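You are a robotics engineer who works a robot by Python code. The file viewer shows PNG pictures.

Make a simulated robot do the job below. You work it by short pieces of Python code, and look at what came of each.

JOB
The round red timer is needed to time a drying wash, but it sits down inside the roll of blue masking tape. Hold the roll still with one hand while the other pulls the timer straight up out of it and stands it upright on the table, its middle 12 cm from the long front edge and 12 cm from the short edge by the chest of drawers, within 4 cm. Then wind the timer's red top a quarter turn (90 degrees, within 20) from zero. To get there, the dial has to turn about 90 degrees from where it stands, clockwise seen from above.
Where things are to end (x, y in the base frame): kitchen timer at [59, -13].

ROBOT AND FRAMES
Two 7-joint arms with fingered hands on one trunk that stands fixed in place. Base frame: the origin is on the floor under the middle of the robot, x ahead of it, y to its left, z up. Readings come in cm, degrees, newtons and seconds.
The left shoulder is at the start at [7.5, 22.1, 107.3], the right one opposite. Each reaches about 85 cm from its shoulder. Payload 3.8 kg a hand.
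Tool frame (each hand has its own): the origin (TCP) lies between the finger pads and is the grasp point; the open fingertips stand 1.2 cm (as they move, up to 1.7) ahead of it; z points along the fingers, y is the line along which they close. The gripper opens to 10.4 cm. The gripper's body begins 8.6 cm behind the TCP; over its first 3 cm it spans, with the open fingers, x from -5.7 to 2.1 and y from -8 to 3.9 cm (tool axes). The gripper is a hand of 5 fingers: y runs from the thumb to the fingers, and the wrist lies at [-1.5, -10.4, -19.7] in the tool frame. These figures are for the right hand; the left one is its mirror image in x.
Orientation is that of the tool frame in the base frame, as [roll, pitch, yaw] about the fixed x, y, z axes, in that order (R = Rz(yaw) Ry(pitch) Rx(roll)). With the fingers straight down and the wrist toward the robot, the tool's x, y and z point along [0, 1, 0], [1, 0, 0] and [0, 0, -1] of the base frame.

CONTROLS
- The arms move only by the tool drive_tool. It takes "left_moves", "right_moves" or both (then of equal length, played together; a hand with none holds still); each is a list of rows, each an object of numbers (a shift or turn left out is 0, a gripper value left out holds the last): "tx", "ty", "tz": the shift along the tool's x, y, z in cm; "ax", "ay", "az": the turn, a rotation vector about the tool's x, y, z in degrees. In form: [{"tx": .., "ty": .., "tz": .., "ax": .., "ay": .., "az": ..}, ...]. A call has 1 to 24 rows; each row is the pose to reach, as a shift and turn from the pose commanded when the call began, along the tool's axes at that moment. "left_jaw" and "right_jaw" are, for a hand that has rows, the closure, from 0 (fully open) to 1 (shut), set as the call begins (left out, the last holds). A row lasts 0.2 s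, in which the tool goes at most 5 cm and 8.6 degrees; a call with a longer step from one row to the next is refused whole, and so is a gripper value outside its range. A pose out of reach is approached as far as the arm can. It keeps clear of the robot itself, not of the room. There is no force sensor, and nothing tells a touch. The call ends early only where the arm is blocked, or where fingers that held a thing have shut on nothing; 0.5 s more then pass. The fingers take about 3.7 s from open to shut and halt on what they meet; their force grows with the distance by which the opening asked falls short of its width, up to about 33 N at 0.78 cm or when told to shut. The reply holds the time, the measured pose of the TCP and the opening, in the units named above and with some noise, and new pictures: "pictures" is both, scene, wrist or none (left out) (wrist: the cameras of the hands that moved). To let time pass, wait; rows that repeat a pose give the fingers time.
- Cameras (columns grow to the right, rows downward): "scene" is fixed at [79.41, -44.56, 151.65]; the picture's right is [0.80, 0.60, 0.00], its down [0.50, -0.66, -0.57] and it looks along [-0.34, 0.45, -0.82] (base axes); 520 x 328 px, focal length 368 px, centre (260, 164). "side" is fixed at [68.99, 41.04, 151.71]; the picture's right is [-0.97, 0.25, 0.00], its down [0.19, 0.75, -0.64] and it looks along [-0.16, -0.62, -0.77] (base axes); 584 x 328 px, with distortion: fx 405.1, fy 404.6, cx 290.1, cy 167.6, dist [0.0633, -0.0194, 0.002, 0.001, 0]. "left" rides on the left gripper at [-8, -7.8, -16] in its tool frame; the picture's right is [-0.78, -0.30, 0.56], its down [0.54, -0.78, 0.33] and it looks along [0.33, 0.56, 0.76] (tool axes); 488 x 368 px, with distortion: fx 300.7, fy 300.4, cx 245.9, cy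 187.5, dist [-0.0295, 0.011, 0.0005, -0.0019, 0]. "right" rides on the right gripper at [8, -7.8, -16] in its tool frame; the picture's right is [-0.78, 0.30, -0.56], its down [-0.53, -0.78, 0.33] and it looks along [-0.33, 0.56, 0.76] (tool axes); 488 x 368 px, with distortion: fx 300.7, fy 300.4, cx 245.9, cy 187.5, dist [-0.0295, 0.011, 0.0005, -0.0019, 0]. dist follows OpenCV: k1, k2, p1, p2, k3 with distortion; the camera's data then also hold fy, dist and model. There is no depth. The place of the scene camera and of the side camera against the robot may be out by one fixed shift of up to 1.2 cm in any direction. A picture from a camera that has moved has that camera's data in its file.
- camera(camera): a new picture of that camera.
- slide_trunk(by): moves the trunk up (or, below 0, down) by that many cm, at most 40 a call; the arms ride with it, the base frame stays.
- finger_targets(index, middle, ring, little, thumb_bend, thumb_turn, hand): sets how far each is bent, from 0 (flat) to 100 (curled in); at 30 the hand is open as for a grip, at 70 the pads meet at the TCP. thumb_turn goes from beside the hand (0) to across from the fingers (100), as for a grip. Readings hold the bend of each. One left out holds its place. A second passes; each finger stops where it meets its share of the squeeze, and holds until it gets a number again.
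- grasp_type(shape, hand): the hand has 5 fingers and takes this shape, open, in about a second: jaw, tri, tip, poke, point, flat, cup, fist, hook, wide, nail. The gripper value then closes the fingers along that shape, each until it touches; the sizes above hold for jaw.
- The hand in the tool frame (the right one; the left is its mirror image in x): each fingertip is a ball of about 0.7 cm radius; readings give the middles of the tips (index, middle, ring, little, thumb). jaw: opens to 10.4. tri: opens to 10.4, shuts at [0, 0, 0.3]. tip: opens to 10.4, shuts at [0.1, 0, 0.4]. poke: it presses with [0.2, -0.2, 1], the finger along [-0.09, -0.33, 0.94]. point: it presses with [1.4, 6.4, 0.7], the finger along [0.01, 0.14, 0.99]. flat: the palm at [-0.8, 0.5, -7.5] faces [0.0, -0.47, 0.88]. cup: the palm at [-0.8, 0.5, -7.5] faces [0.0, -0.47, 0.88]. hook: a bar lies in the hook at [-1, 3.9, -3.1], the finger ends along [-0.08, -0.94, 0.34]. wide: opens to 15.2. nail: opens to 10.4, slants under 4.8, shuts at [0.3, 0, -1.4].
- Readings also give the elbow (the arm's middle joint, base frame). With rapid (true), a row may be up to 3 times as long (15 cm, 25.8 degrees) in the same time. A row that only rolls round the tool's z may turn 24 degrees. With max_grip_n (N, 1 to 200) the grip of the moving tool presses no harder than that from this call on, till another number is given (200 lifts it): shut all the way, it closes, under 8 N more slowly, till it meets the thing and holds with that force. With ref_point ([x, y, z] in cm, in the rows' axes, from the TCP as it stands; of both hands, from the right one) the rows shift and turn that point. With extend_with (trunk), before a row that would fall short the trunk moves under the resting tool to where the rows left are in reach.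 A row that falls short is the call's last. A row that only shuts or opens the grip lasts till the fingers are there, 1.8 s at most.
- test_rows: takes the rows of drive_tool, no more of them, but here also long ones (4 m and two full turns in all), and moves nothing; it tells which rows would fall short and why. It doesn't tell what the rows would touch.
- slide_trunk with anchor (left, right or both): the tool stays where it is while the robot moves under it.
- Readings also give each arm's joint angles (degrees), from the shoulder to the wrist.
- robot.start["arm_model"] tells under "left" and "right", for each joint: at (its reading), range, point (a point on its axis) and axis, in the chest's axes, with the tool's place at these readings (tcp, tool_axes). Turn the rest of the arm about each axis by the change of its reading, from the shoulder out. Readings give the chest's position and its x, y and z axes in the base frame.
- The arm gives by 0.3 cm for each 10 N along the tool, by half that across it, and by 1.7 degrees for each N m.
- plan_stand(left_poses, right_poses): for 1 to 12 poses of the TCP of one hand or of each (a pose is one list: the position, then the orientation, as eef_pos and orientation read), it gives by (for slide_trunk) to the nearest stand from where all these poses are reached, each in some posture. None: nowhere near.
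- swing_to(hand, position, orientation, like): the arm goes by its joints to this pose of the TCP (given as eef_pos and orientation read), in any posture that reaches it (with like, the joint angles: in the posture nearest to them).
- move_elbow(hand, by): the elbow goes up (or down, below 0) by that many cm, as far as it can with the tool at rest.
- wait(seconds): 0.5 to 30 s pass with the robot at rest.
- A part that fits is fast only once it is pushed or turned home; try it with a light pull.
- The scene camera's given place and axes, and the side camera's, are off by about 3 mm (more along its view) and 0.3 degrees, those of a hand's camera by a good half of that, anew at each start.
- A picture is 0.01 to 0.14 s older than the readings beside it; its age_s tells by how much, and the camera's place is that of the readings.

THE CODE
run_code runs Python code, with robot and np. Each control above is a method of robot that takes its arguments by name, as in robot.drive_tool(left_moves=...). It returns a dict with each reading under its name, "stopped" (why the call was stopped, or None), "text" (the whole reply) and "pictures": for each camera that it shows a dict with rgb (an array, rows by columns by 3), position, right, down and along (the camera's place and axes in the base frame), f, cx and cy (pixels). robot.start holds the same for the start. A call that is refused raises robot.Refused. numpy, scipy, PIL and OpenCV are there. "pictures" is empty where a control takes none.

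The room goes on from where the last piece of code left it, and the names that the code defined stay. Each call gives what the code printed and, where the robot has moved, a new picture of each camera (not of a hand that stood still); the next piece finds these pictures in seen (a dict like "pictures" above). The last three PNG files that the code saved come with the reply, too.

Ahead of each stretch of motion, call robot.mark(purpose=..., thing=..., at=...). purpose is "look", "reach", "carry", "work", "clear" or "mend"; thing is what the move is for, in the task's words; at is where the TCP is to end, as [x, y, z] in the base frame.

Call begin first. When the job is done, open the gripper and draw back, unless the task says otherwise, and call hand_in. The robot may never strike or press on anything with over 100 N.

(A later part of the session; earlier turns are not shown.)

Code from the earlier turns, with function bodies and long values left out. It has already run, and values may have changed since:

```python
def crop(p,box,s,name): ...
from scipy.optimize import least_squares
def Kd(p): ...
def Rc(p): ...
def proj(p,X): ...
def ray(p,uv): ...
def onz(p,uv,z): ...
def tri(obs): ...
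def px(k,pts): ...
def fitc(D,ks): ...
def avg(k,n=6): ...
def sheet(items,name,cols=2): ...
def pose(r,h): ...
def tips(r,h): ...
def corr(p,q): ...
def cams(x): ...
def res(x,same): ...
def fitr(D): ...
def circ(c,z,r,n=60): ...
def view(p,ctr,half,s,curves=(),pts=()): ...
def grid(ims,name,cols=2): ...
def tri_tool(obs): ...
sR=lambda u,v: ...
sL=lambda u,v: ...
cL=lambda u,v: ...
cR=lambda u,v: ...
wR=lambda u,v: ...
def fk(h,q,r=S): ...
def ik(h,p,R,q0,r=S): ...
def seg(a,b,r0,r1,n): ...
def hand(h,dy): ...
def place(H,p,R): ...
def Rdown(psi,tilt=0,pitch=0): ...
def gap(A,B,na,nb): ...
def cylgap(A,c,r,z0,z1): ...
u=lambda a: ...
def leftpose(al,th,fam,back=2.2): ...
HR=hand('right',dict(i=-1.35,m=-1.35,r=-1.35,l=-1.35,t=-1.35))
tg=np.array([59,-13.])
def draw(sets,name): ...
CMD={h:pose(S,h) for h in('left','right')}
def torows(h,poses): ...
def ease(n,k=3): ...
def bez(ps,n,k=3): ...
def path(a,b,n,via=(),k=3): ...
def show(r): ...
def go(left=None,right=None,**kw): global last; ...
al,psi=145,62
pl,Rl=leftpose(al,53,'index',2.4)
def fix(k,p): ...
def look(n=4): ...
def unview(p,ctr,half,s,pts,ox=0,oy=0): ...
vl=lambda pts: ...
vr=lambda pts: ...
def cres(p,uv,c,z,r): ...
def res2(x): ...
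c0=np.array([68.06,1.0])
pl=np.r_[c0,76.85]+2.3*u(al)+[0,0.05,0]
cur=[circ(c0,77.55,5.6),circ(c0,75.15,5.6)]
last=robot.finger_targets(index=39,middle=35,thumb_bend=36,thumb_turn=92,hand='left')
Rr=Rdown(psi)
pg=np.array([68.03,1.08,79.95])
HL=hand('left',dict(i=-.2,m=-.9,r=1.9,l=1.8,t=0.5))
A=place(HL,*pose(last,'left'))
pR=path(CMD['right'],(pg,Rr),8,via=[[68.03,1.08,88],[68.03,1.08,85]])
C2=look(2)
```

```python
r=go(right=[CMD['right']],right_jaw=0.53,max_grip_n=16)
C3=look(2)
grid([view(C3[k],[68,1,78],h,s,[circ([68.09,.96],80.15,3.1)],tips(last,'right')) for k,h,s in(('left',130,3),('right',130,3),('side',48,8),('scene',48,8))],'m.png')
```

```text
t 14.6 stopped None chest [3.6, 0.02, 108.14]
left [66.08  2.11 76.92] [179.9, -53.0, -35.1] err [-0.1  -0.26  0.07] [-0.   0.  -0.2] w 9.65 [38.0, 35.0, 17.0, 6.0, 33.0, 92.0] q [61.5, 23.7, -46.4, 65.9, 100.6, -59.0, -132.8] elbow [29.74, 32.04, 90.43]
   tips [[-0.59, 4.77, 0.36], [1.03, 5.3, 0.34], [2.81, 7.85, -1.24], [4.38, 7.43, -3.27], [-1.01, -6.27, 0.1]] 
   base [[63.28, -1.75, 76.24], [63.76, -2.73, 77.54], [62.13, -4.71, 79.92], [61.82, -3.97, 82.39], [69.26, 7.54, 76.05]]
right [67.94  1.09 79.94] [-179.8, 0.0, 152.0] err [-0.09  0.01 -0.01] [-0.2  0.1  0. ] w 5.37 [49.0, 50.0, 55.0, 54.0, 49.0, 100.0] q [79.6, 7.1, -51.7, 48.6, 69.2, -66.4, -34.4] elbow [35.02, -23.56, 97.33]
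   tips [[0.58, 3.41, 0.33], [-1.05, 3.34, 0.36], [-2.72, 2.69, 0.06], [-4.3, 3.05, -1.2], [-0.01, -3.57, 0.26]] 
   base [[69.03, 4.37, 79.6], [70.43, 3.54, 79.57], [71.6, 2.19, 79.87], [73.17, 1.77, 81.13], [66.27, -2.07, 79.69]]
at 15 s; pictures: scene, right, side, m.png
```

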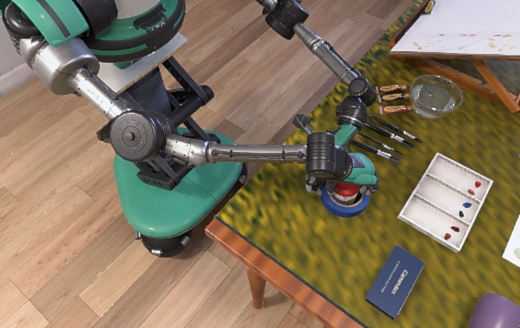

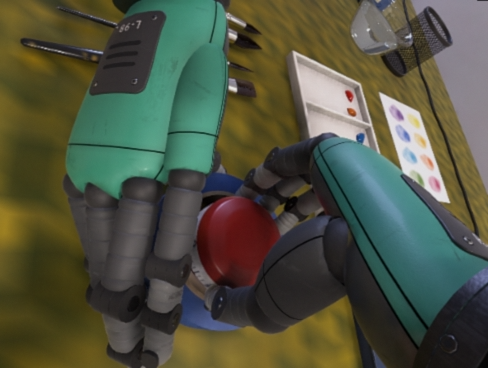

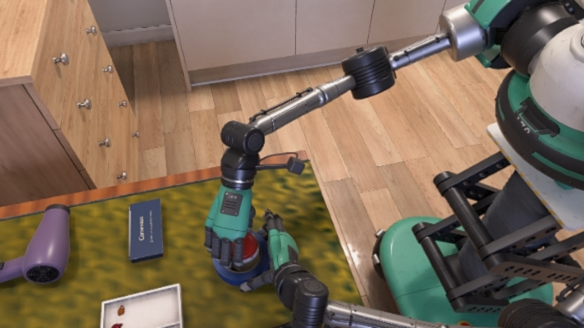

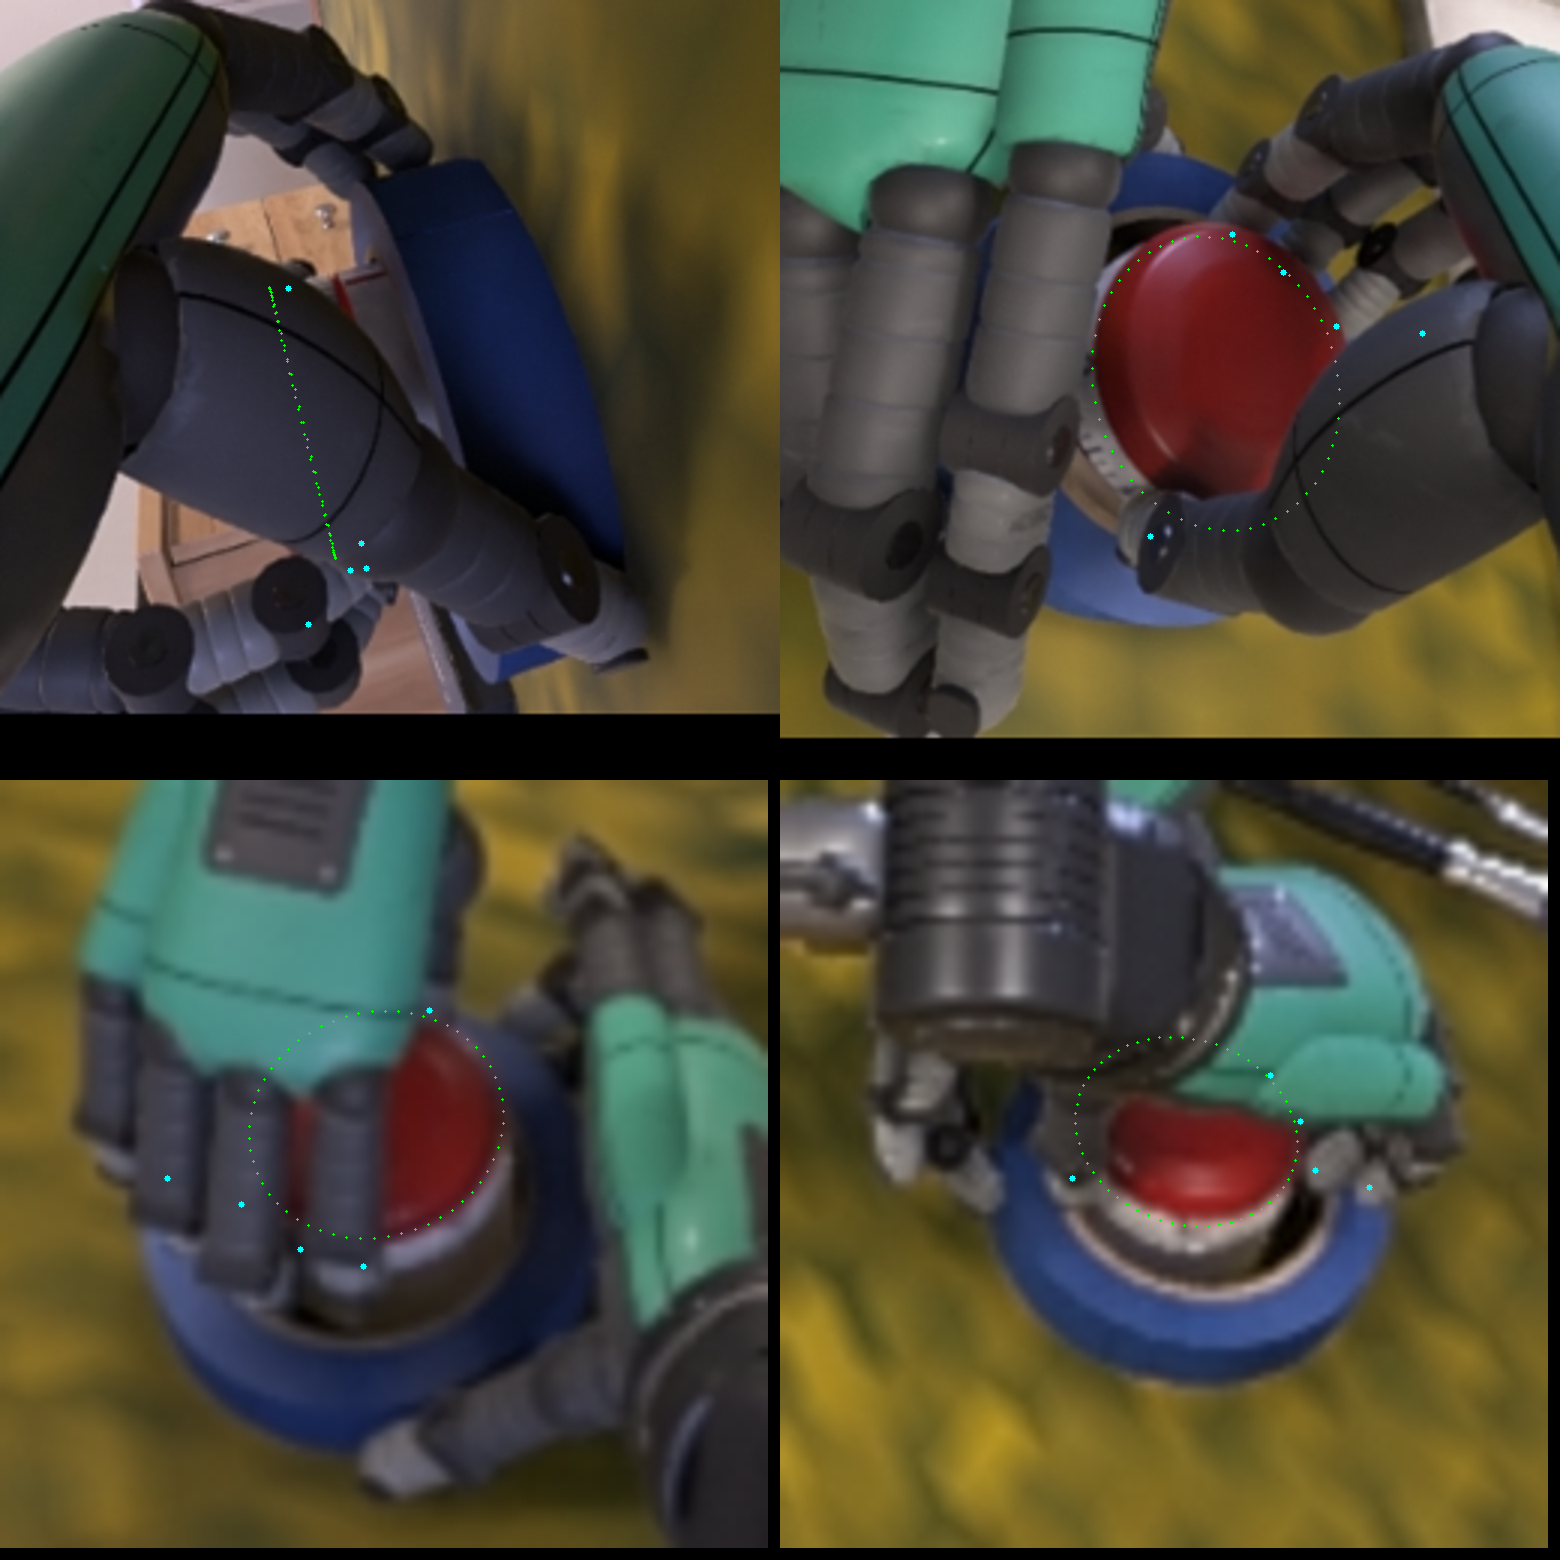

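```python
robot.mark(purpose='work',thing='roll of blue masking tape',at=pl.round(1).tolist())
last=robot.finger_targets(index=41,middle=37,thumb_bend=42,hand='left');show(last)
C4=look(2)
c1=np.array([68.55,1.55]);cur=[circ(c1,77.55,5.6),circ(c1,75.15,5.6)]
grid([view(C4[k],[68,1,78],h,s,cur,tips(last,'left')) for k,h,s in(('left',130,3),('right',130,3),('side',48,8),('scene',48,8))],'m.png')
```

```text
t 15.9 stopped None chest [3.61, 0.02, 108.14]
left [66.09  2.11 76.89] [179.9, -53.0, -35.1] err [-0.09 -0.26  0.04] [-0.   0.  -0.2] w 9.68 [40.0, 37.0, 17.0, 6.0, 24.0, 93.0] q [61.5, 23.6, -46.4, 65.8, 100.6, -59.0, -132.9] elbow [29.74, 32.04, 90.43]
   tips [[-0.61, 4.72, 0.39], [1.1, 5.0, 0.41], [2.81, 7.85, -1.24], [4.38, 7.43, -3.27], [-0.7, -6.53, -0.04]] 
   base [[63.32, -1.72, 76.17], [64.02, -2.55, 77.53], [62.14, -4.71, 79.89], [61.83, -3.97, 82.36], [69.48, 7.71, 76.35]]
right [67.95  1.1  79.93] [-179.9, 0.0, 152.0] err [-0.08  0.02 -0.02] [-0.1  0.  -0. ] w 5.32 [49.0, 50.0, 55.0, 55.0, 50.0, 100.0] q [79.6, 7.1, -51.7, 48.6, 69.2, -66.4, -34.4] elbow [35.02, -23.56, 97.33]
   tips [[0.58, 3.41, 0.33], [-1.05, 3.34, 0.36], [-2.72, 2.69, 0.06], [-4.27, 2.83, -1.17], [-0.01, -3.57, 0.26]] 
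   base [[69.04, 4.38, 79.59], [70.44, 3.56, 79.56], [71.61, 2.2, 79.87], [73.05, 1.6, 81.1], [66.28, -2.06, 79.68]]
at 16 s; pictures: scene, side, m.png
```

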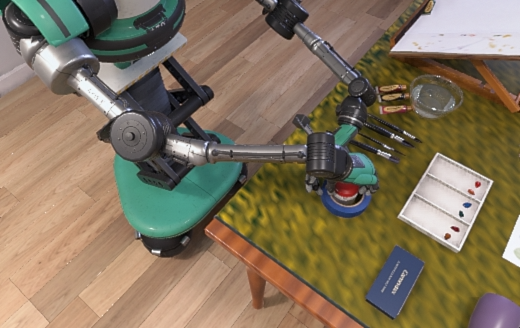

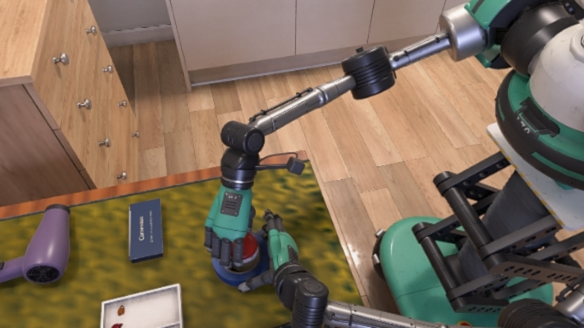

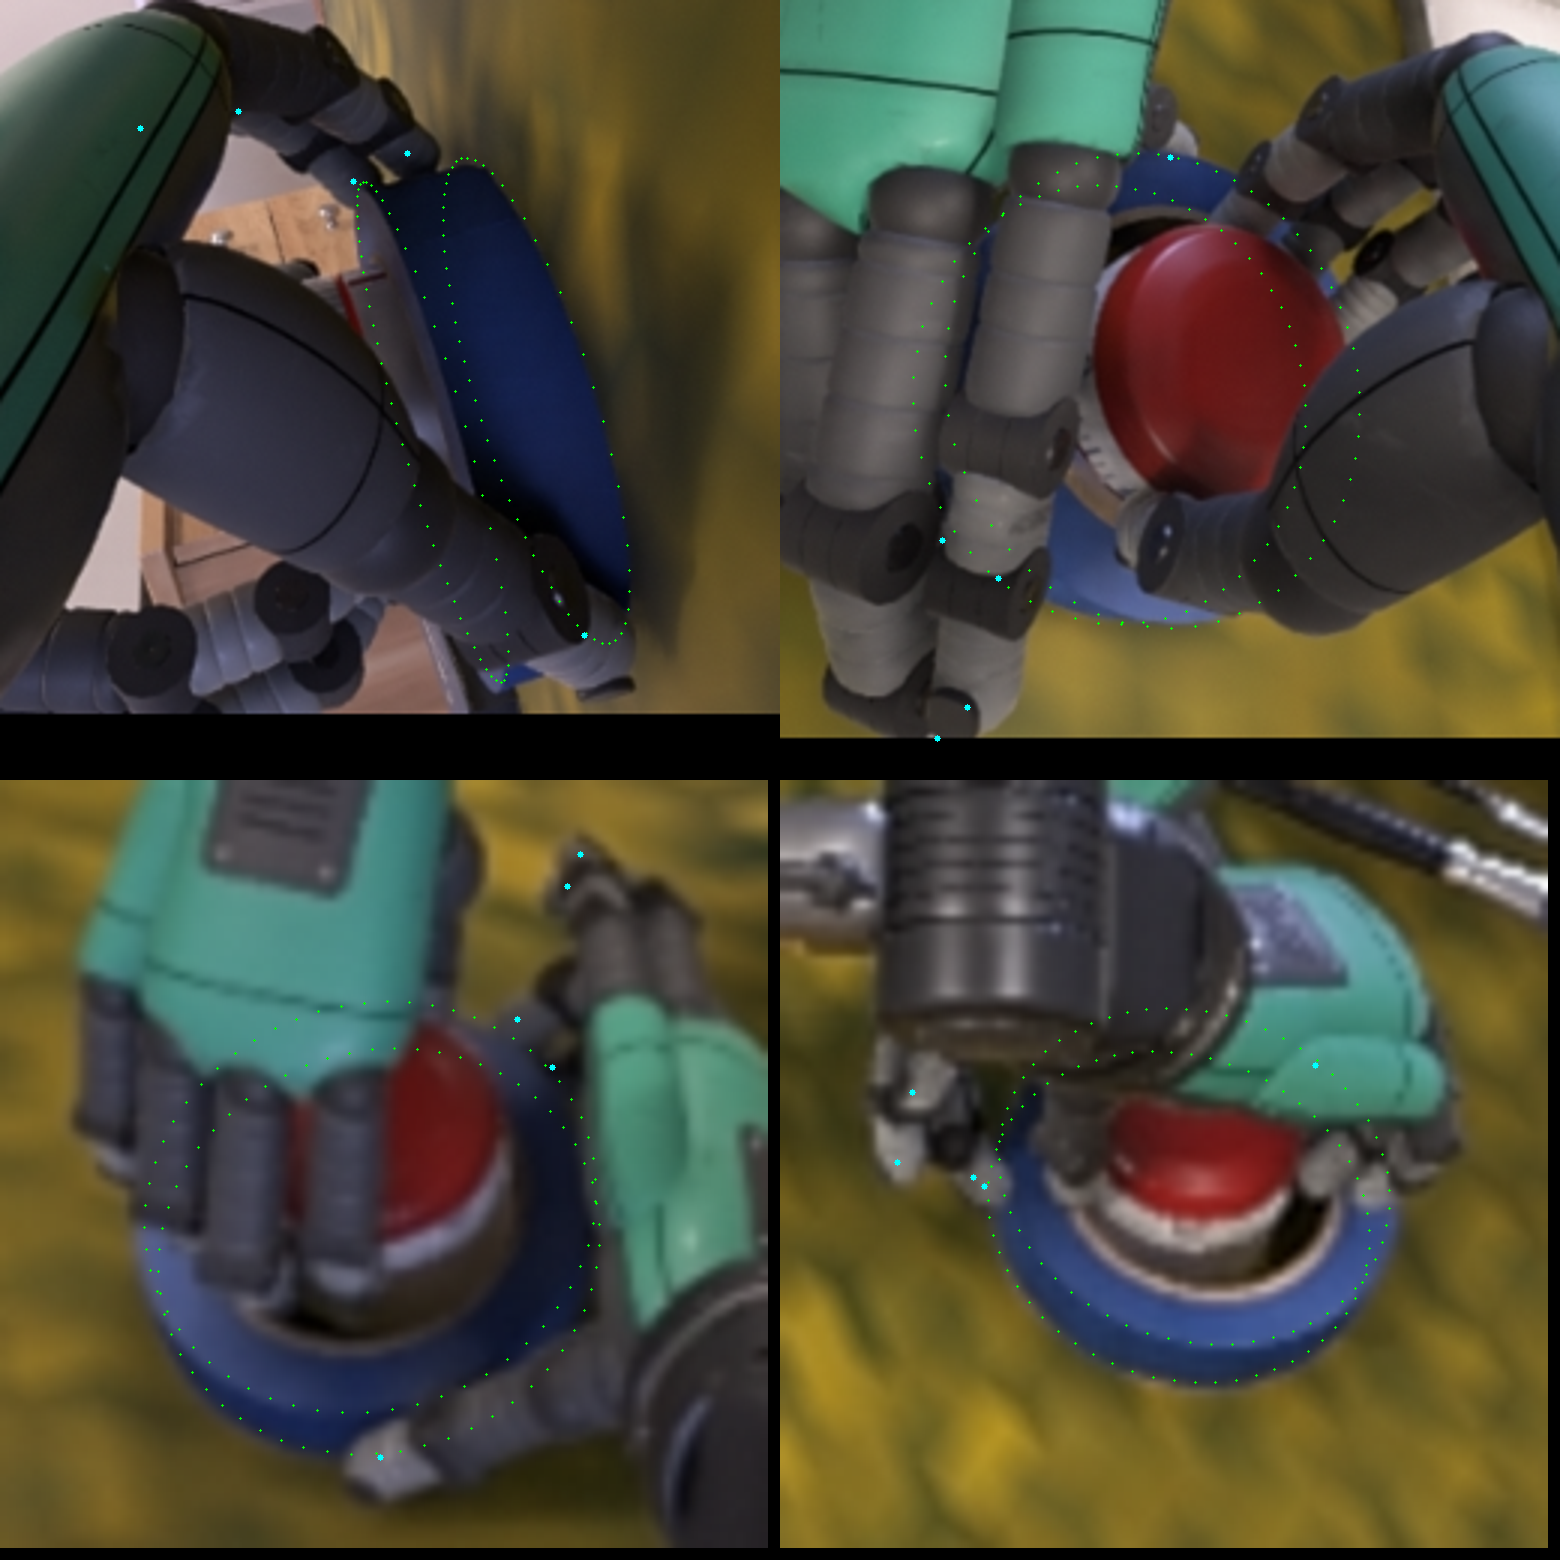

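```python
pu=pg+[0.1,0.05,5.5]
robot.mark(purpose='work',thing='round red timer',at=pu.tolist())
r=go(right=path(CMD['right'],(pu,Rr),7))
C5=look(2)
grid([view(C5[k],[68,1,80],h,s,cur,tips(last,'left')) for k,h,s in(('left',130,3),('right',130,3),('side',48,8),('scene',48,8))],'m.png')
```

```text
t 17.7 stopped None chest [3.63, 0.03, 108.14]
left [66.13  2.12 76.89] [179.9, -53.0, -35.1] err [-0.05 -0.25  0.04] [-0.   0.  -0.2] w 9.54 [40.0, 37.0, 17.0, 6.0, 23.0, 93.0] q [61.5, 23.6, -46.3, 65.8, 100.6, -59.0, -132.9] elbow [29.74, 32.04, 90.43]
   tips [[-0.6, 4.46, 0.47], [1.1, 5.0, 0.41], [2.81, 7.85, -1.24], [4.38, 7.43, -3.27], [-0.61, -6.52, -0.06]] 
   base [[63.57, -1.53, 76.13], [64.06, -2.54, 77.53], [62.18, -4.7, 79.89], [61.87, -3.96, 82.36], [69.55, 7.69, 76.43]]
right [68.18  1.22 85.36] [-179.8, 0.0, 152.0] err [ 0.05  0.09 -0.09] [-0.2  0.1  0. ] w 5.25 [49.0, 50.0, 55.0, 55.0, 50.0, 100.0] q [84.0, 7.2, -50.1, 50.3, 69.3, -71.6, -31.5] elbow [35.81, -23.55, 99.42]
   tips [[0.58, 3.41, 0.33], [-1.05, 3.34, 0.36], [-2.72, 2.69, 0.06], [-4.27, 2.83, -1.17], [-0.01, -3.57, 0.26]] 
   base [[69.27, 4.5, 85.02], [70.67, 3.67, 84.99], [71.84, 2.32, 85.29], [73.28, 1.72, 86.52], [66.51, -1.94, 85.11]]
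at 18 s; pictures: scene, right, side, m.png
```

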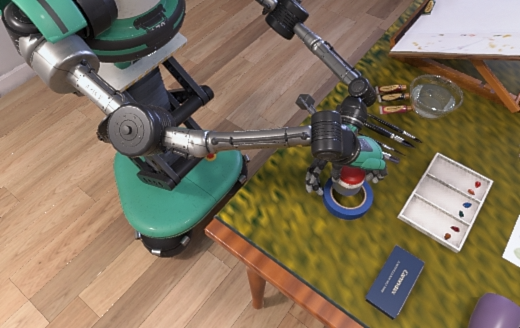

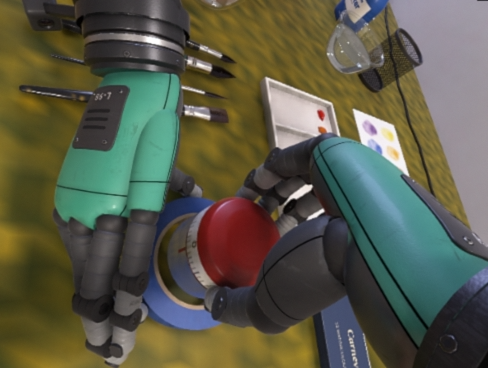

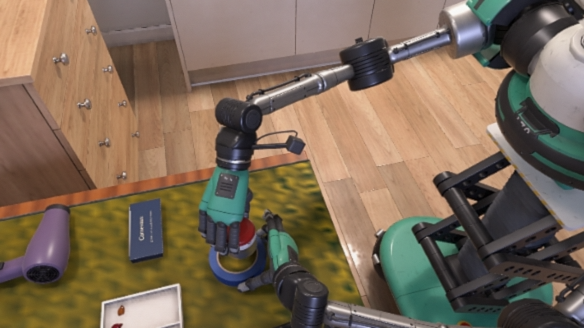

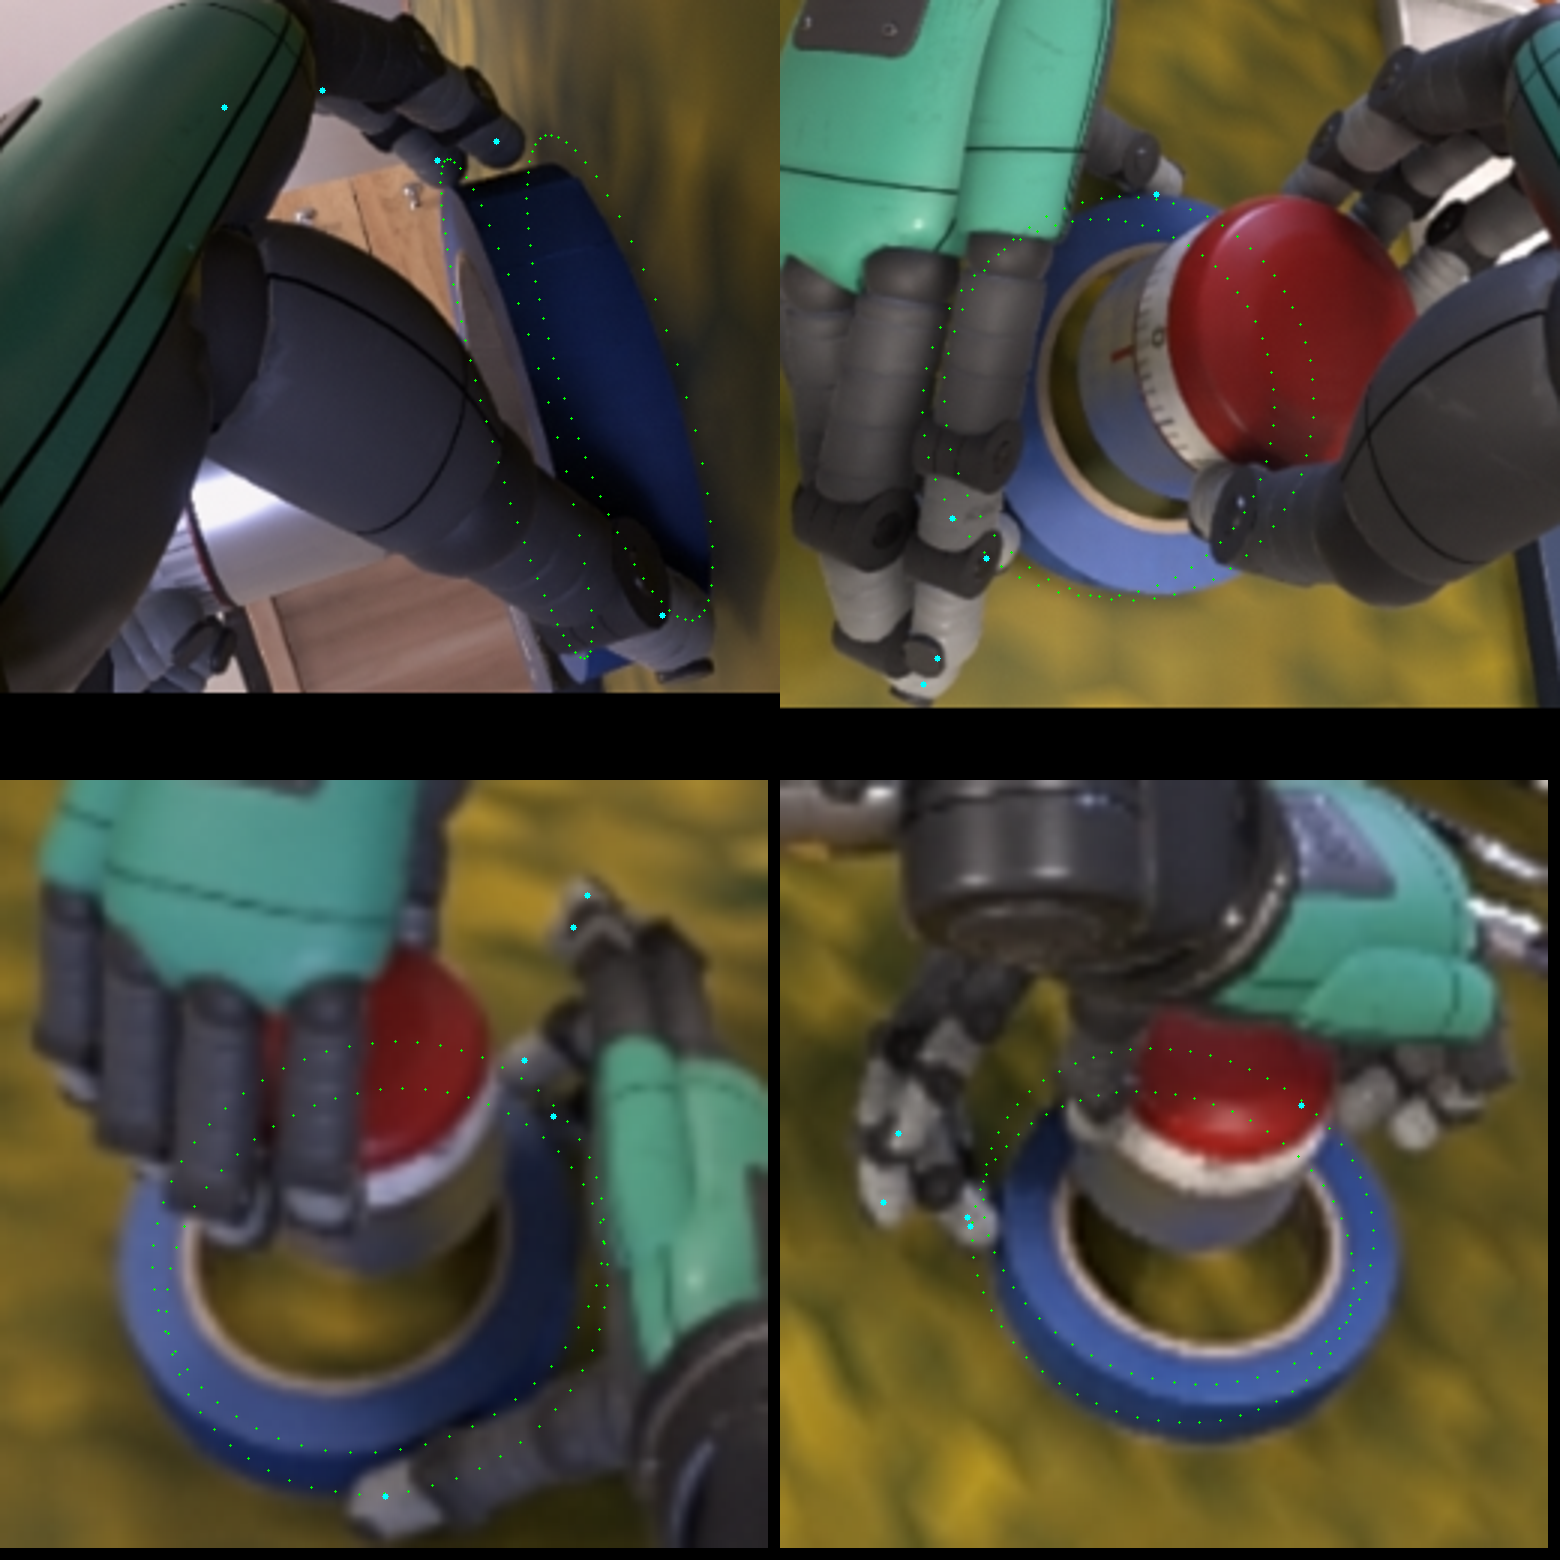

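```python
vs=lambda pts:unview(C5['side'],[68,1,80],48,8,pts,0,780);vc=lambda pts:unview(C5['scene'],[68,1,80],48,8,pts,780,780);vr=lambda pts:unview(C5['right'],[68,1,80],130,3,pts,780,0)
D={'side':vs([(190,1260),(215,1335),(270,1377),(340,1385),(420,1355),(480,1295),(505,1225)]),'scene':vc([(1062,1215),(1085,1285),(1140,1335),(1220,1353),(1290,1330),(1335,1260),(1320,1180)]),'right':vr([(1044,380),(1060,300),(1110,258),(1070,460),(1120,510),(1175,527)])}
for k in D:
    o=least_squares(lambda q:cres(C5[k],D[k],q,77.6,3.96),[69,1.5]);print(k,o.x.round(2),(np.linalg.norm(tips(last,'left')[:,:2]-o.x,axis=1)-5.6).round(2))
p=dict(C5['left']);p['rgb']=255*(p['rgb']/255)**0.55
q=dict(C4['left']);q['rgb']=255*(q['rgb']/255)**0.55
sheet([(q,(190,130,340,368),5),(p,(190,130,340,368),5)],'m.png')
```

```text
side [69.38  1.26] [0.85 0.94 3.75 3.55 0.83]
scene [69.36  1.37] [0.87 0.98 3.79 3.59 0.72]
right [69.4   1.73] [1.08 1.23 4.06 3.83 0.36]
at 18 s; pictures: m.png
```

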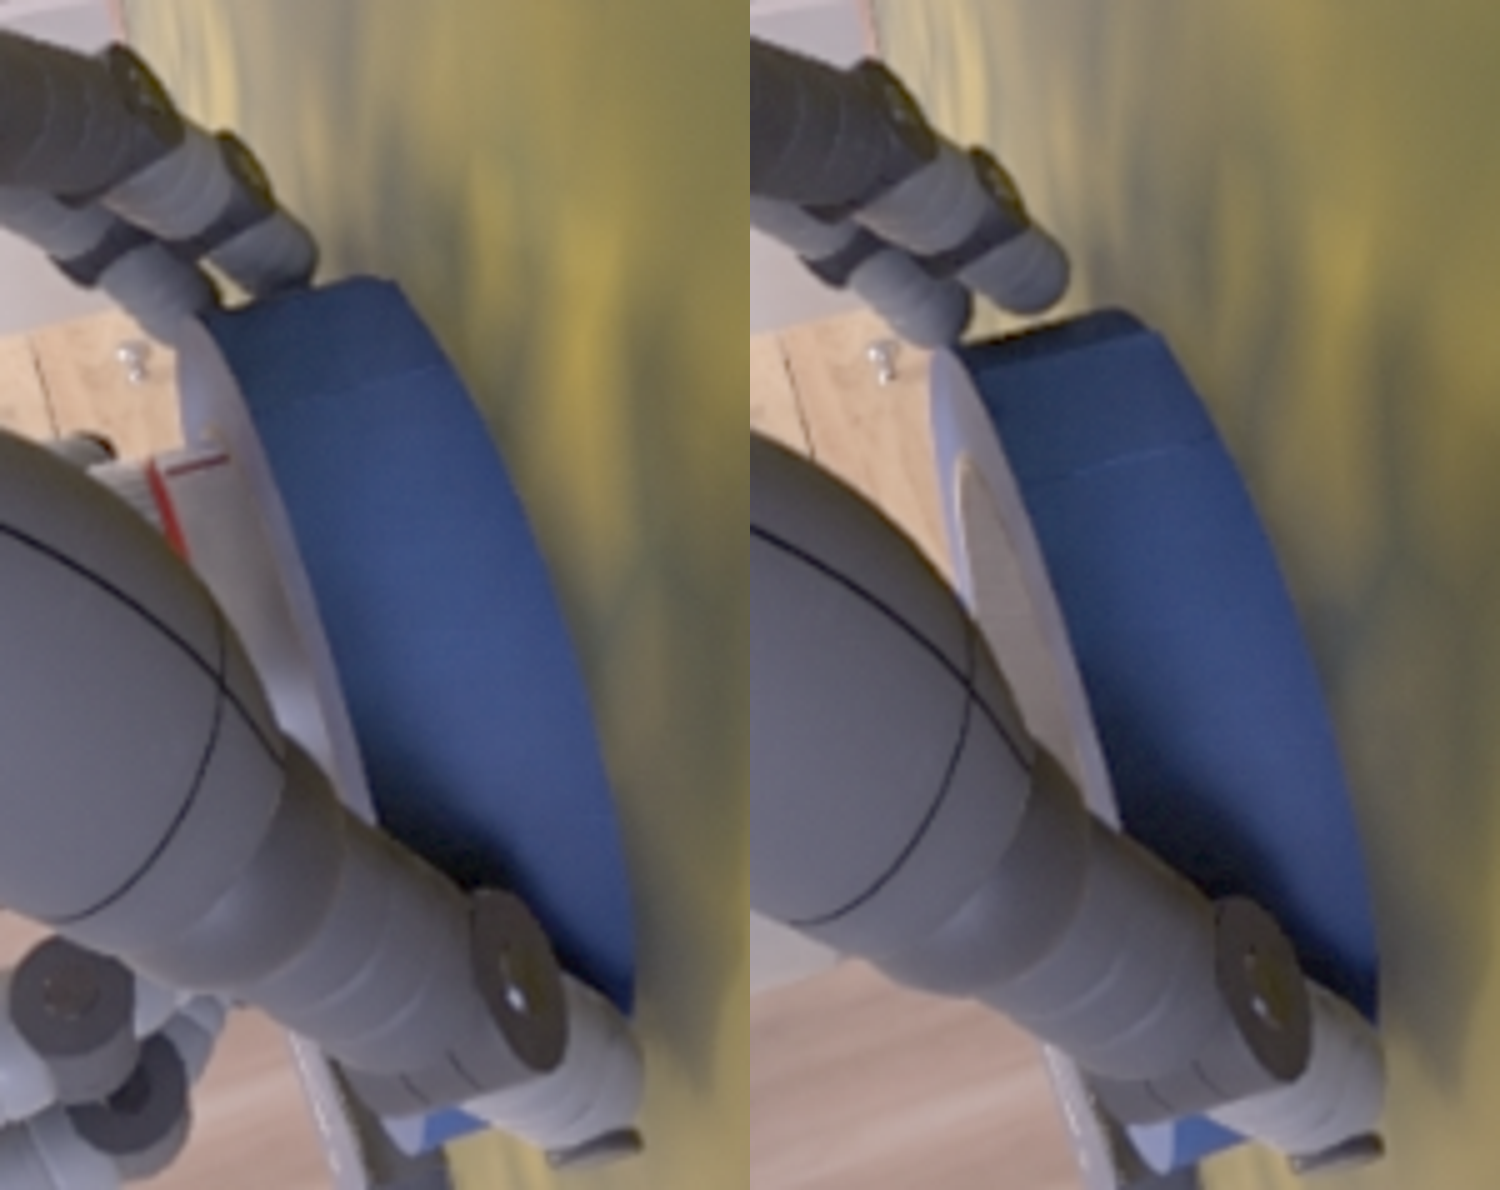

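```python
c2=np.array([69.38,1.38]);pm=np.array(last['left_eef_pos'])
pl2m=np.r_[c2,76.85]+0.7*u(al);pl2=CMD['left'][0]+(pl2m-pm)
pu2=pu+[3,-0.5,1.5];toff=np.array([68.1,.98])-np.array([67.95,1.1])
HL=hand('left',dict(i=.3,m=.3,r=-.5,l=-.5,t=0.3));HRc=hand('right',dict(i=-2.4,m=-2.5,r=-3.2,l=-2.8,t=-2.3))
A=place(HL,pl2m,Rl)
pt=np.r_[tg-toff,81.2]
pc=path((pu2,Rr),(pt,Rr),13,via=[[72,-10,88],[pt[0]+1,pt[1],88]])
for p,R in [(pu2,Rr)]+pc: print(p.round(1),gap(A,place(HRc,p,R),HL[1],HRc[1]),cylgap(A,p[:2]+toff,3.1,p[2]-4.8,p[2]+1.3).min().round(1))
mL=[CMD['left']]*2+path(CMD['left'],(pl2,Rl),5);mR=path(CMD['right'],(pu2,Rr),7,k=2)
print(robot.test_rows(left_moves=torows('left',mL+[mL[-1]]*13),right_moves=torows('right',mR+pc))['text'])
```

```text
[71.1  0.6 87. ] (3.7, 'l1', 't2') 2.1
[71.2 -0.1 87. ] (3.9, 'l1', 't2') 1.8
[71.1 -1.4 87.1] (4.4, 'l1', 't2') 1.3
[70.8 -3.5 87.3] (5.3, 'l2', 't2') 0.9
[70.  -5.4 87.4] (5.2, 'l1', 'i2') 1.0
[68.9 -7.1 87.5] (4.7, 'l1', 'i2') 1.3
[67.5 -8.7 87.3] (4.4, 'l1', 'i2') 2.1
[ 65.9 -10.   87.1] (4.5, 'l1', 'i2') 3.1
[ 64.2 -11.   86.6] (4.9, 'l1', 'i2') 4.3
[ 62.5 -11.8  85.8] (5.6, 'l1', 'i2') 5.3
[ 60.8 -12.4  84.7] (5.9, 'l1', 'm1') 6.0
[ 59.5 -12.8  83.1] (6.2, 'r1', 'm1') 6.7
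[ 59.  -12.9  81.9] (6.0, 'm1', 'm1') 7.0
[ 58.9 -12.9  81.2] (5.8, 'm1', 'm1') 7.1
every row is in reach
left fingertips at the last pose, as now bent (base frame): [[66.2, -1.7, 76.1], [66.7, -2.7, 77.5], [64.9, -4.8, 79.8], [64.6, -4.1, 82.3], [72.2, 7.5, 76.4]]
right fingertips at the last pose, as now bent (base frame): [[59.9, -9.5, 80.8], [61.4, -10.4, 80.8], [62.5, -11.7, 81.2], [64.0, -12.3, 82.4], [57.2, -16.0, 80.9]]
at 18 s; pictures: scene, side
```

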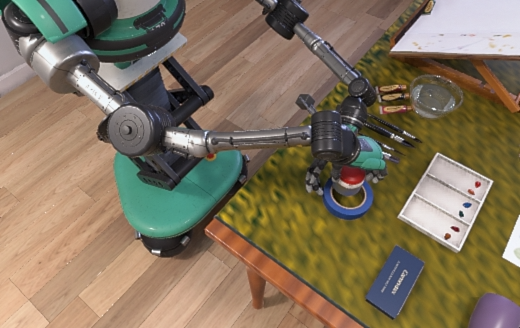

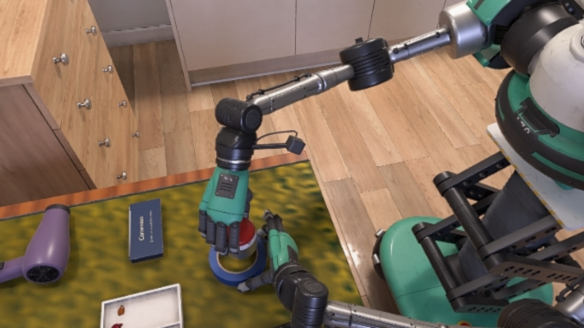

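```python
robot.mark(purpose='mend',thing='roll of blue masking tape',at=pl2m.round(1).tolist())
r=robot.grasp_type(shape='wide',hand='left');print(r['left_bend'],r['left_fingertips'],r['left_width'])
pu2=pu+[3,-0.5,2.2]
r=go(left=path(CMD['left'],(pl2,Rl),5),right=path(CMD['right'],(pu2,Rr),5,k=2),left_jaw=0.16)
C6=look(2);cur=[circ(c2,77.55,5.6),circ(c2,75.15,5.6)]
def quad(Cs,ctr,cur=(),pts=(),name='m.png'): grid([view(Cs[k],ctr,h,s,cur,pts) for k,h,s in(('left',130,3),('right',130,3),('side',48,8),('scene',48,8))],name)
quad(C6,[69,1,79],cur,tips(last,'left'));print(np.linalg.norm(tips(last,'left')[:,:2]-c2,axis=1))
```

```text
[15.0, 17.0, 16.0, 3.0, 0.0, 100.0] [[-0.52, 8.09, -1.34], [1.04, 8.19, -1.31], [2.77, 8.05, -1.41], [4.46, 7.52, -3.41], [0.08, -8.28, -1.35]] 14.99
t 20.1 stopped None chest [3.63, 0.02, 108.14]
left [68.7   1.98 76.74] [179.7, -53.0, -34.9] err [-0.15 -0.05 -0.07] [-0.1  0.1 -0.1] w 12.69 [24.0, 24.0, 22.0, 15.0, 0.0, 100.0] q [66.0, 18.2, -45.6, 54.2, 101.3, -61.6, -137.9] elbow [31.26, 29.09, 91.94]
   tips [[-0.6, 6.99, -0.48], [1.07, 7.01, -0.36], [2.82, 7.16, -0.72], [4.23, 6.83, -2.71], [0.02, -7.12, -0.49]] 
   base [[64.07, -3.31, 76.57], [64.96, -3.95, 77.83], [65.5, -4.51, 79.45], [65.09, -3.81, 81.77], [72.49, 8.02, 77.03]]
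right [71.2   0.87 87.58] [-179.8, 0.0, 152.0] err [ 0.07  0.24 -0.07] [-0.2  0.1  0. ] w 5.25 [49.0, 50.0, 55.0, 55.0, 50.0, 100.0] q [92.6, -0.6, -48.0, 29.9, 71.4, -71.2, -41.4] elbow [36.58, -19.66, 103.94]
   tips [[0.58, 3.41, 0.33], [-1.05, 3.34, 0.36], [-2.72, 2.69, 0.06], [-4.27, 2.83, -1.17], [-0.01, -3.57, 0.26]] 
   base [[72.29, 4.15, 87.24], [73.69, 3.32, 87.21], [74.86, 1.97, 87.51], [76.3, 1.37, 88.74], [69.53, -2.29, 87.33]]
[7.08511457 6.92879275 7.05569053 6.73502814 7.33291335]
at 20 s; pictures: scene, right, left, side, m.png
```

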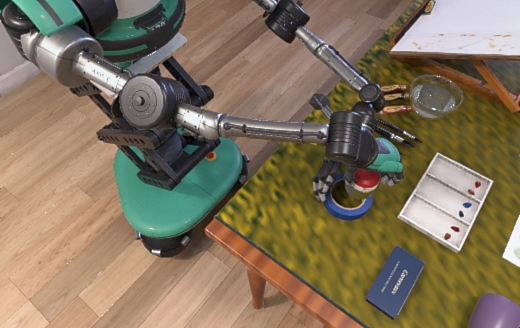

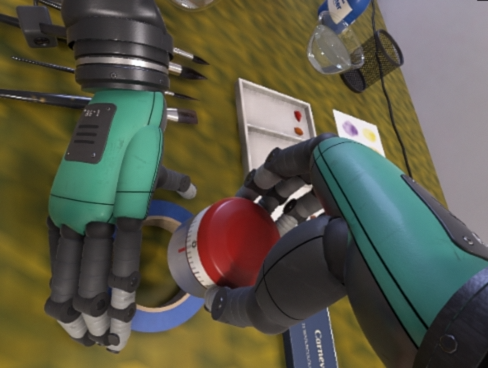

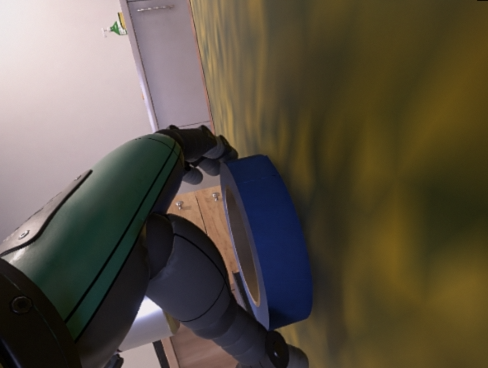

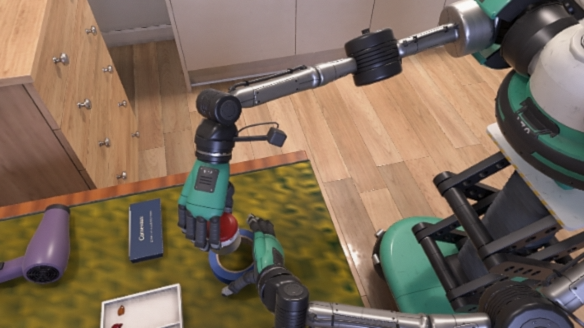

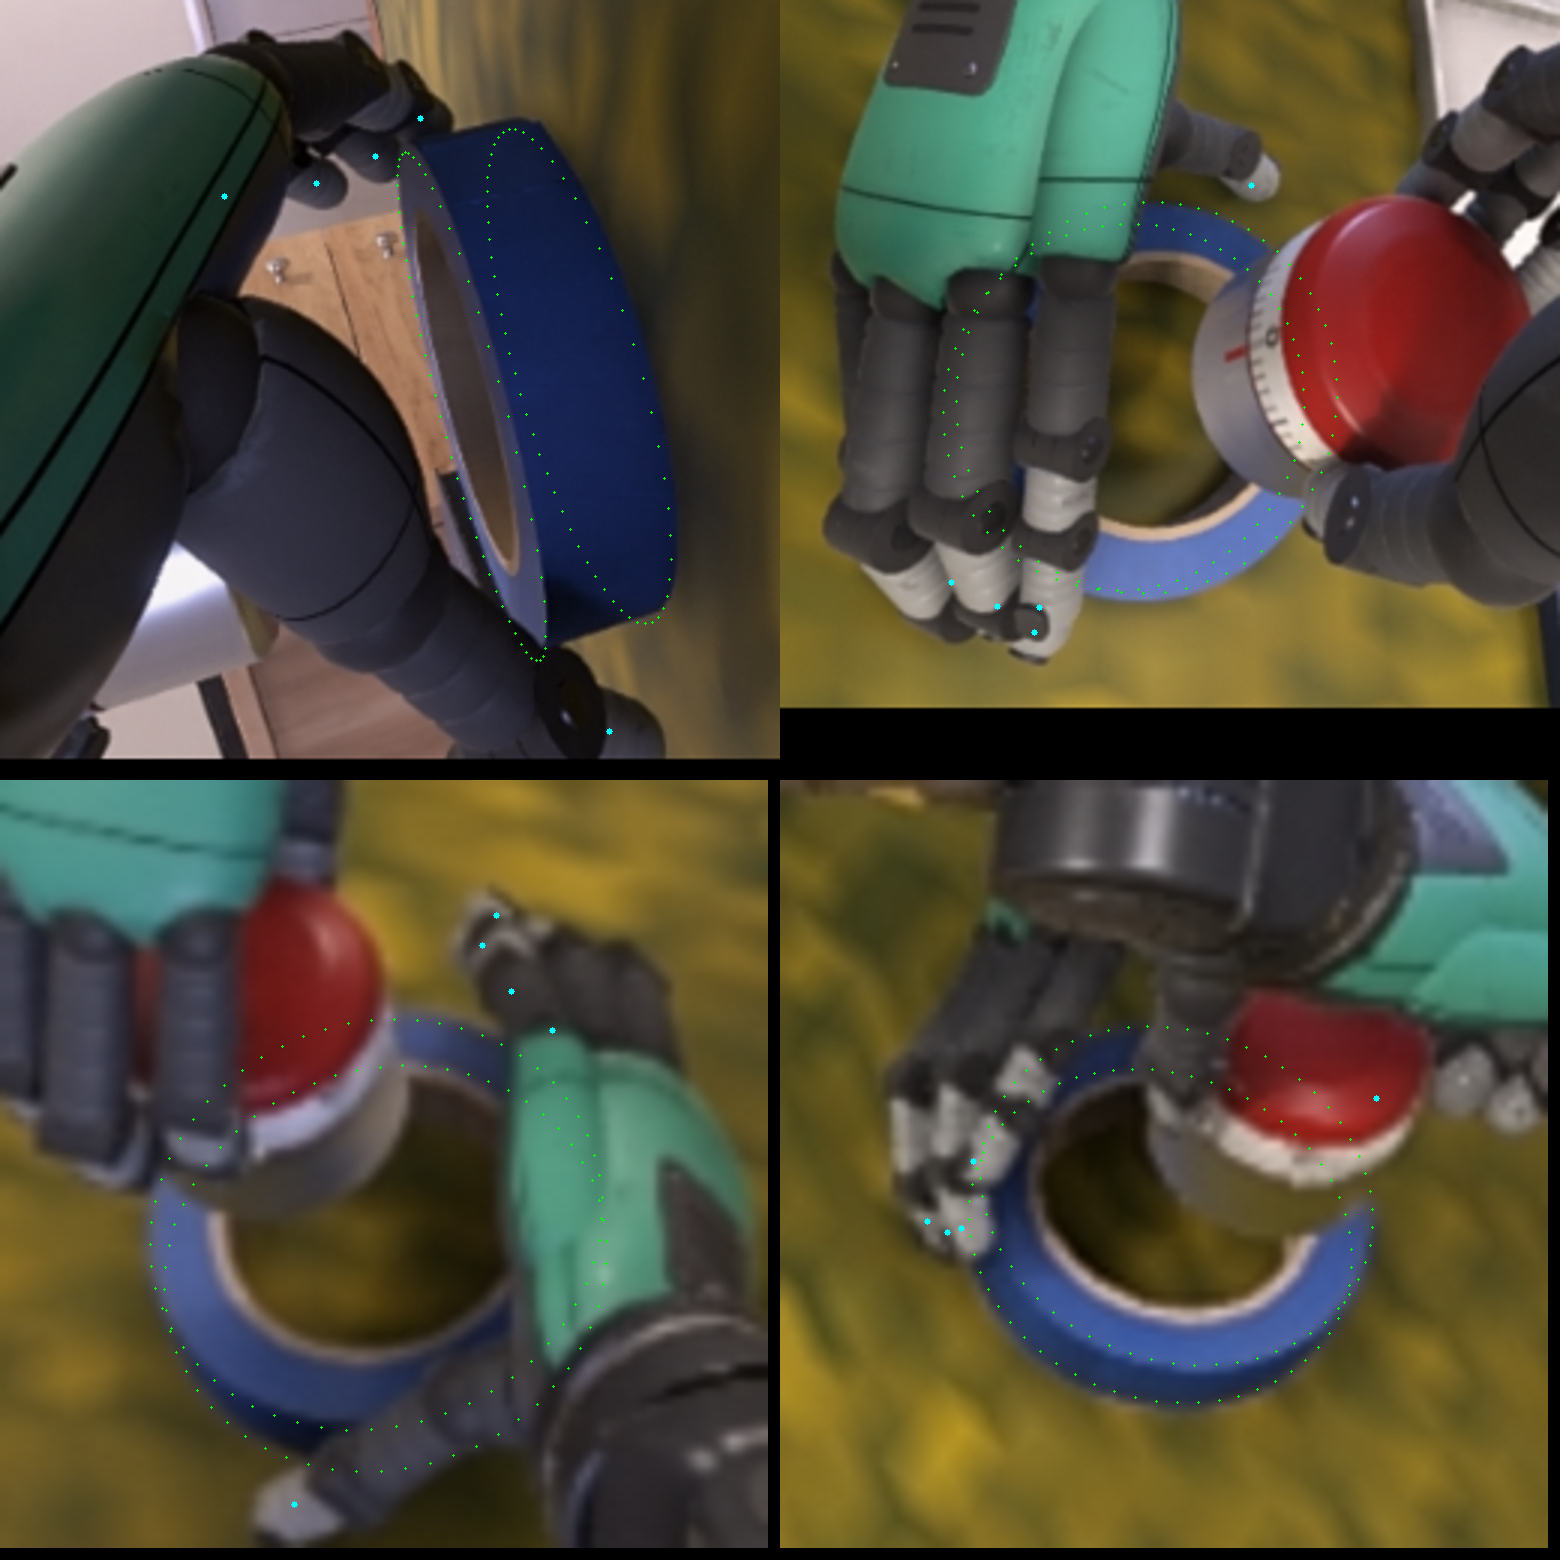

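```python
pl3=pl2+0.25*u(235)
r=go(left=[(pl3,Rl)]*4,left_jaw=0.35,max_grip_n=9)
C6=look(2);quad(C6,[69,1,79],cur,tips(last,'left'));print(np.linalg.norm(tips(last,'left')[:,:2]-c2,axis=1))
```

```text
t 21.4 stopped None chest [3.62, 0.03, 108.14]
left [68.58  1.75 76.79] [-179.9, -53.0, -35.1] err [-0.13 -0.08 -0.02] [ 0. -0. -0.] w 9.95 [31.0, 29.0, 33.0, 34.0, 35.0, 97.0] q [65.7, 18.4, -45.8, 55.3, 100.9, -61.2, -137.2] elbow [31.13, 29.1, 91.8]
   tips [[-0.6, 5.87, 0.24], [1.17, 6.04, 0.26], [2.69, 5.45, -0.07], [4.18, 5.42, -1.82], [0.12, -6.04, 0.05]] 
   base [[65.07, -2.96, 76.16], [65.86, -3.72, 77.56], [66.73, -3.61, 78.97], [66.34, -3.3, 81.22], [72.14, 6.63, 76.86]]
right [71.2   0.86 87.56] [-179.8, 0.0, 152.0] err [ 0.07  0.23 -0.09] [-0.2  0.1  0. ] w 5.25 [49.0, 50.0, 55.0, 55.0, 50.0, 100.0] q [92.5, -0.6, -48.0, 30.0, 71.3, -71.2, -41.3] elbow [36.58, -19.66, 103.94]
   tips [[0.58, 3.41, 0.33], [-1.05, 3.34, 0.36], [-2.72, 2.69, 0.06], [-4.27, 2.83, -1.17], [-0.01, -3.57, 0.26]] 
   base [[72.29, 4.14, 87.22], [73.69, 3.31, 87.19], [74.86, 1.96, 87.49], [76.3, 1.36, 88.72], [69.53, -2.3, 87.31]]
[6.11399042 6.19705175 5.65133611 5.5841247  5.93213323]
at 21 s; pictures: scene, left, side, m.png
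```

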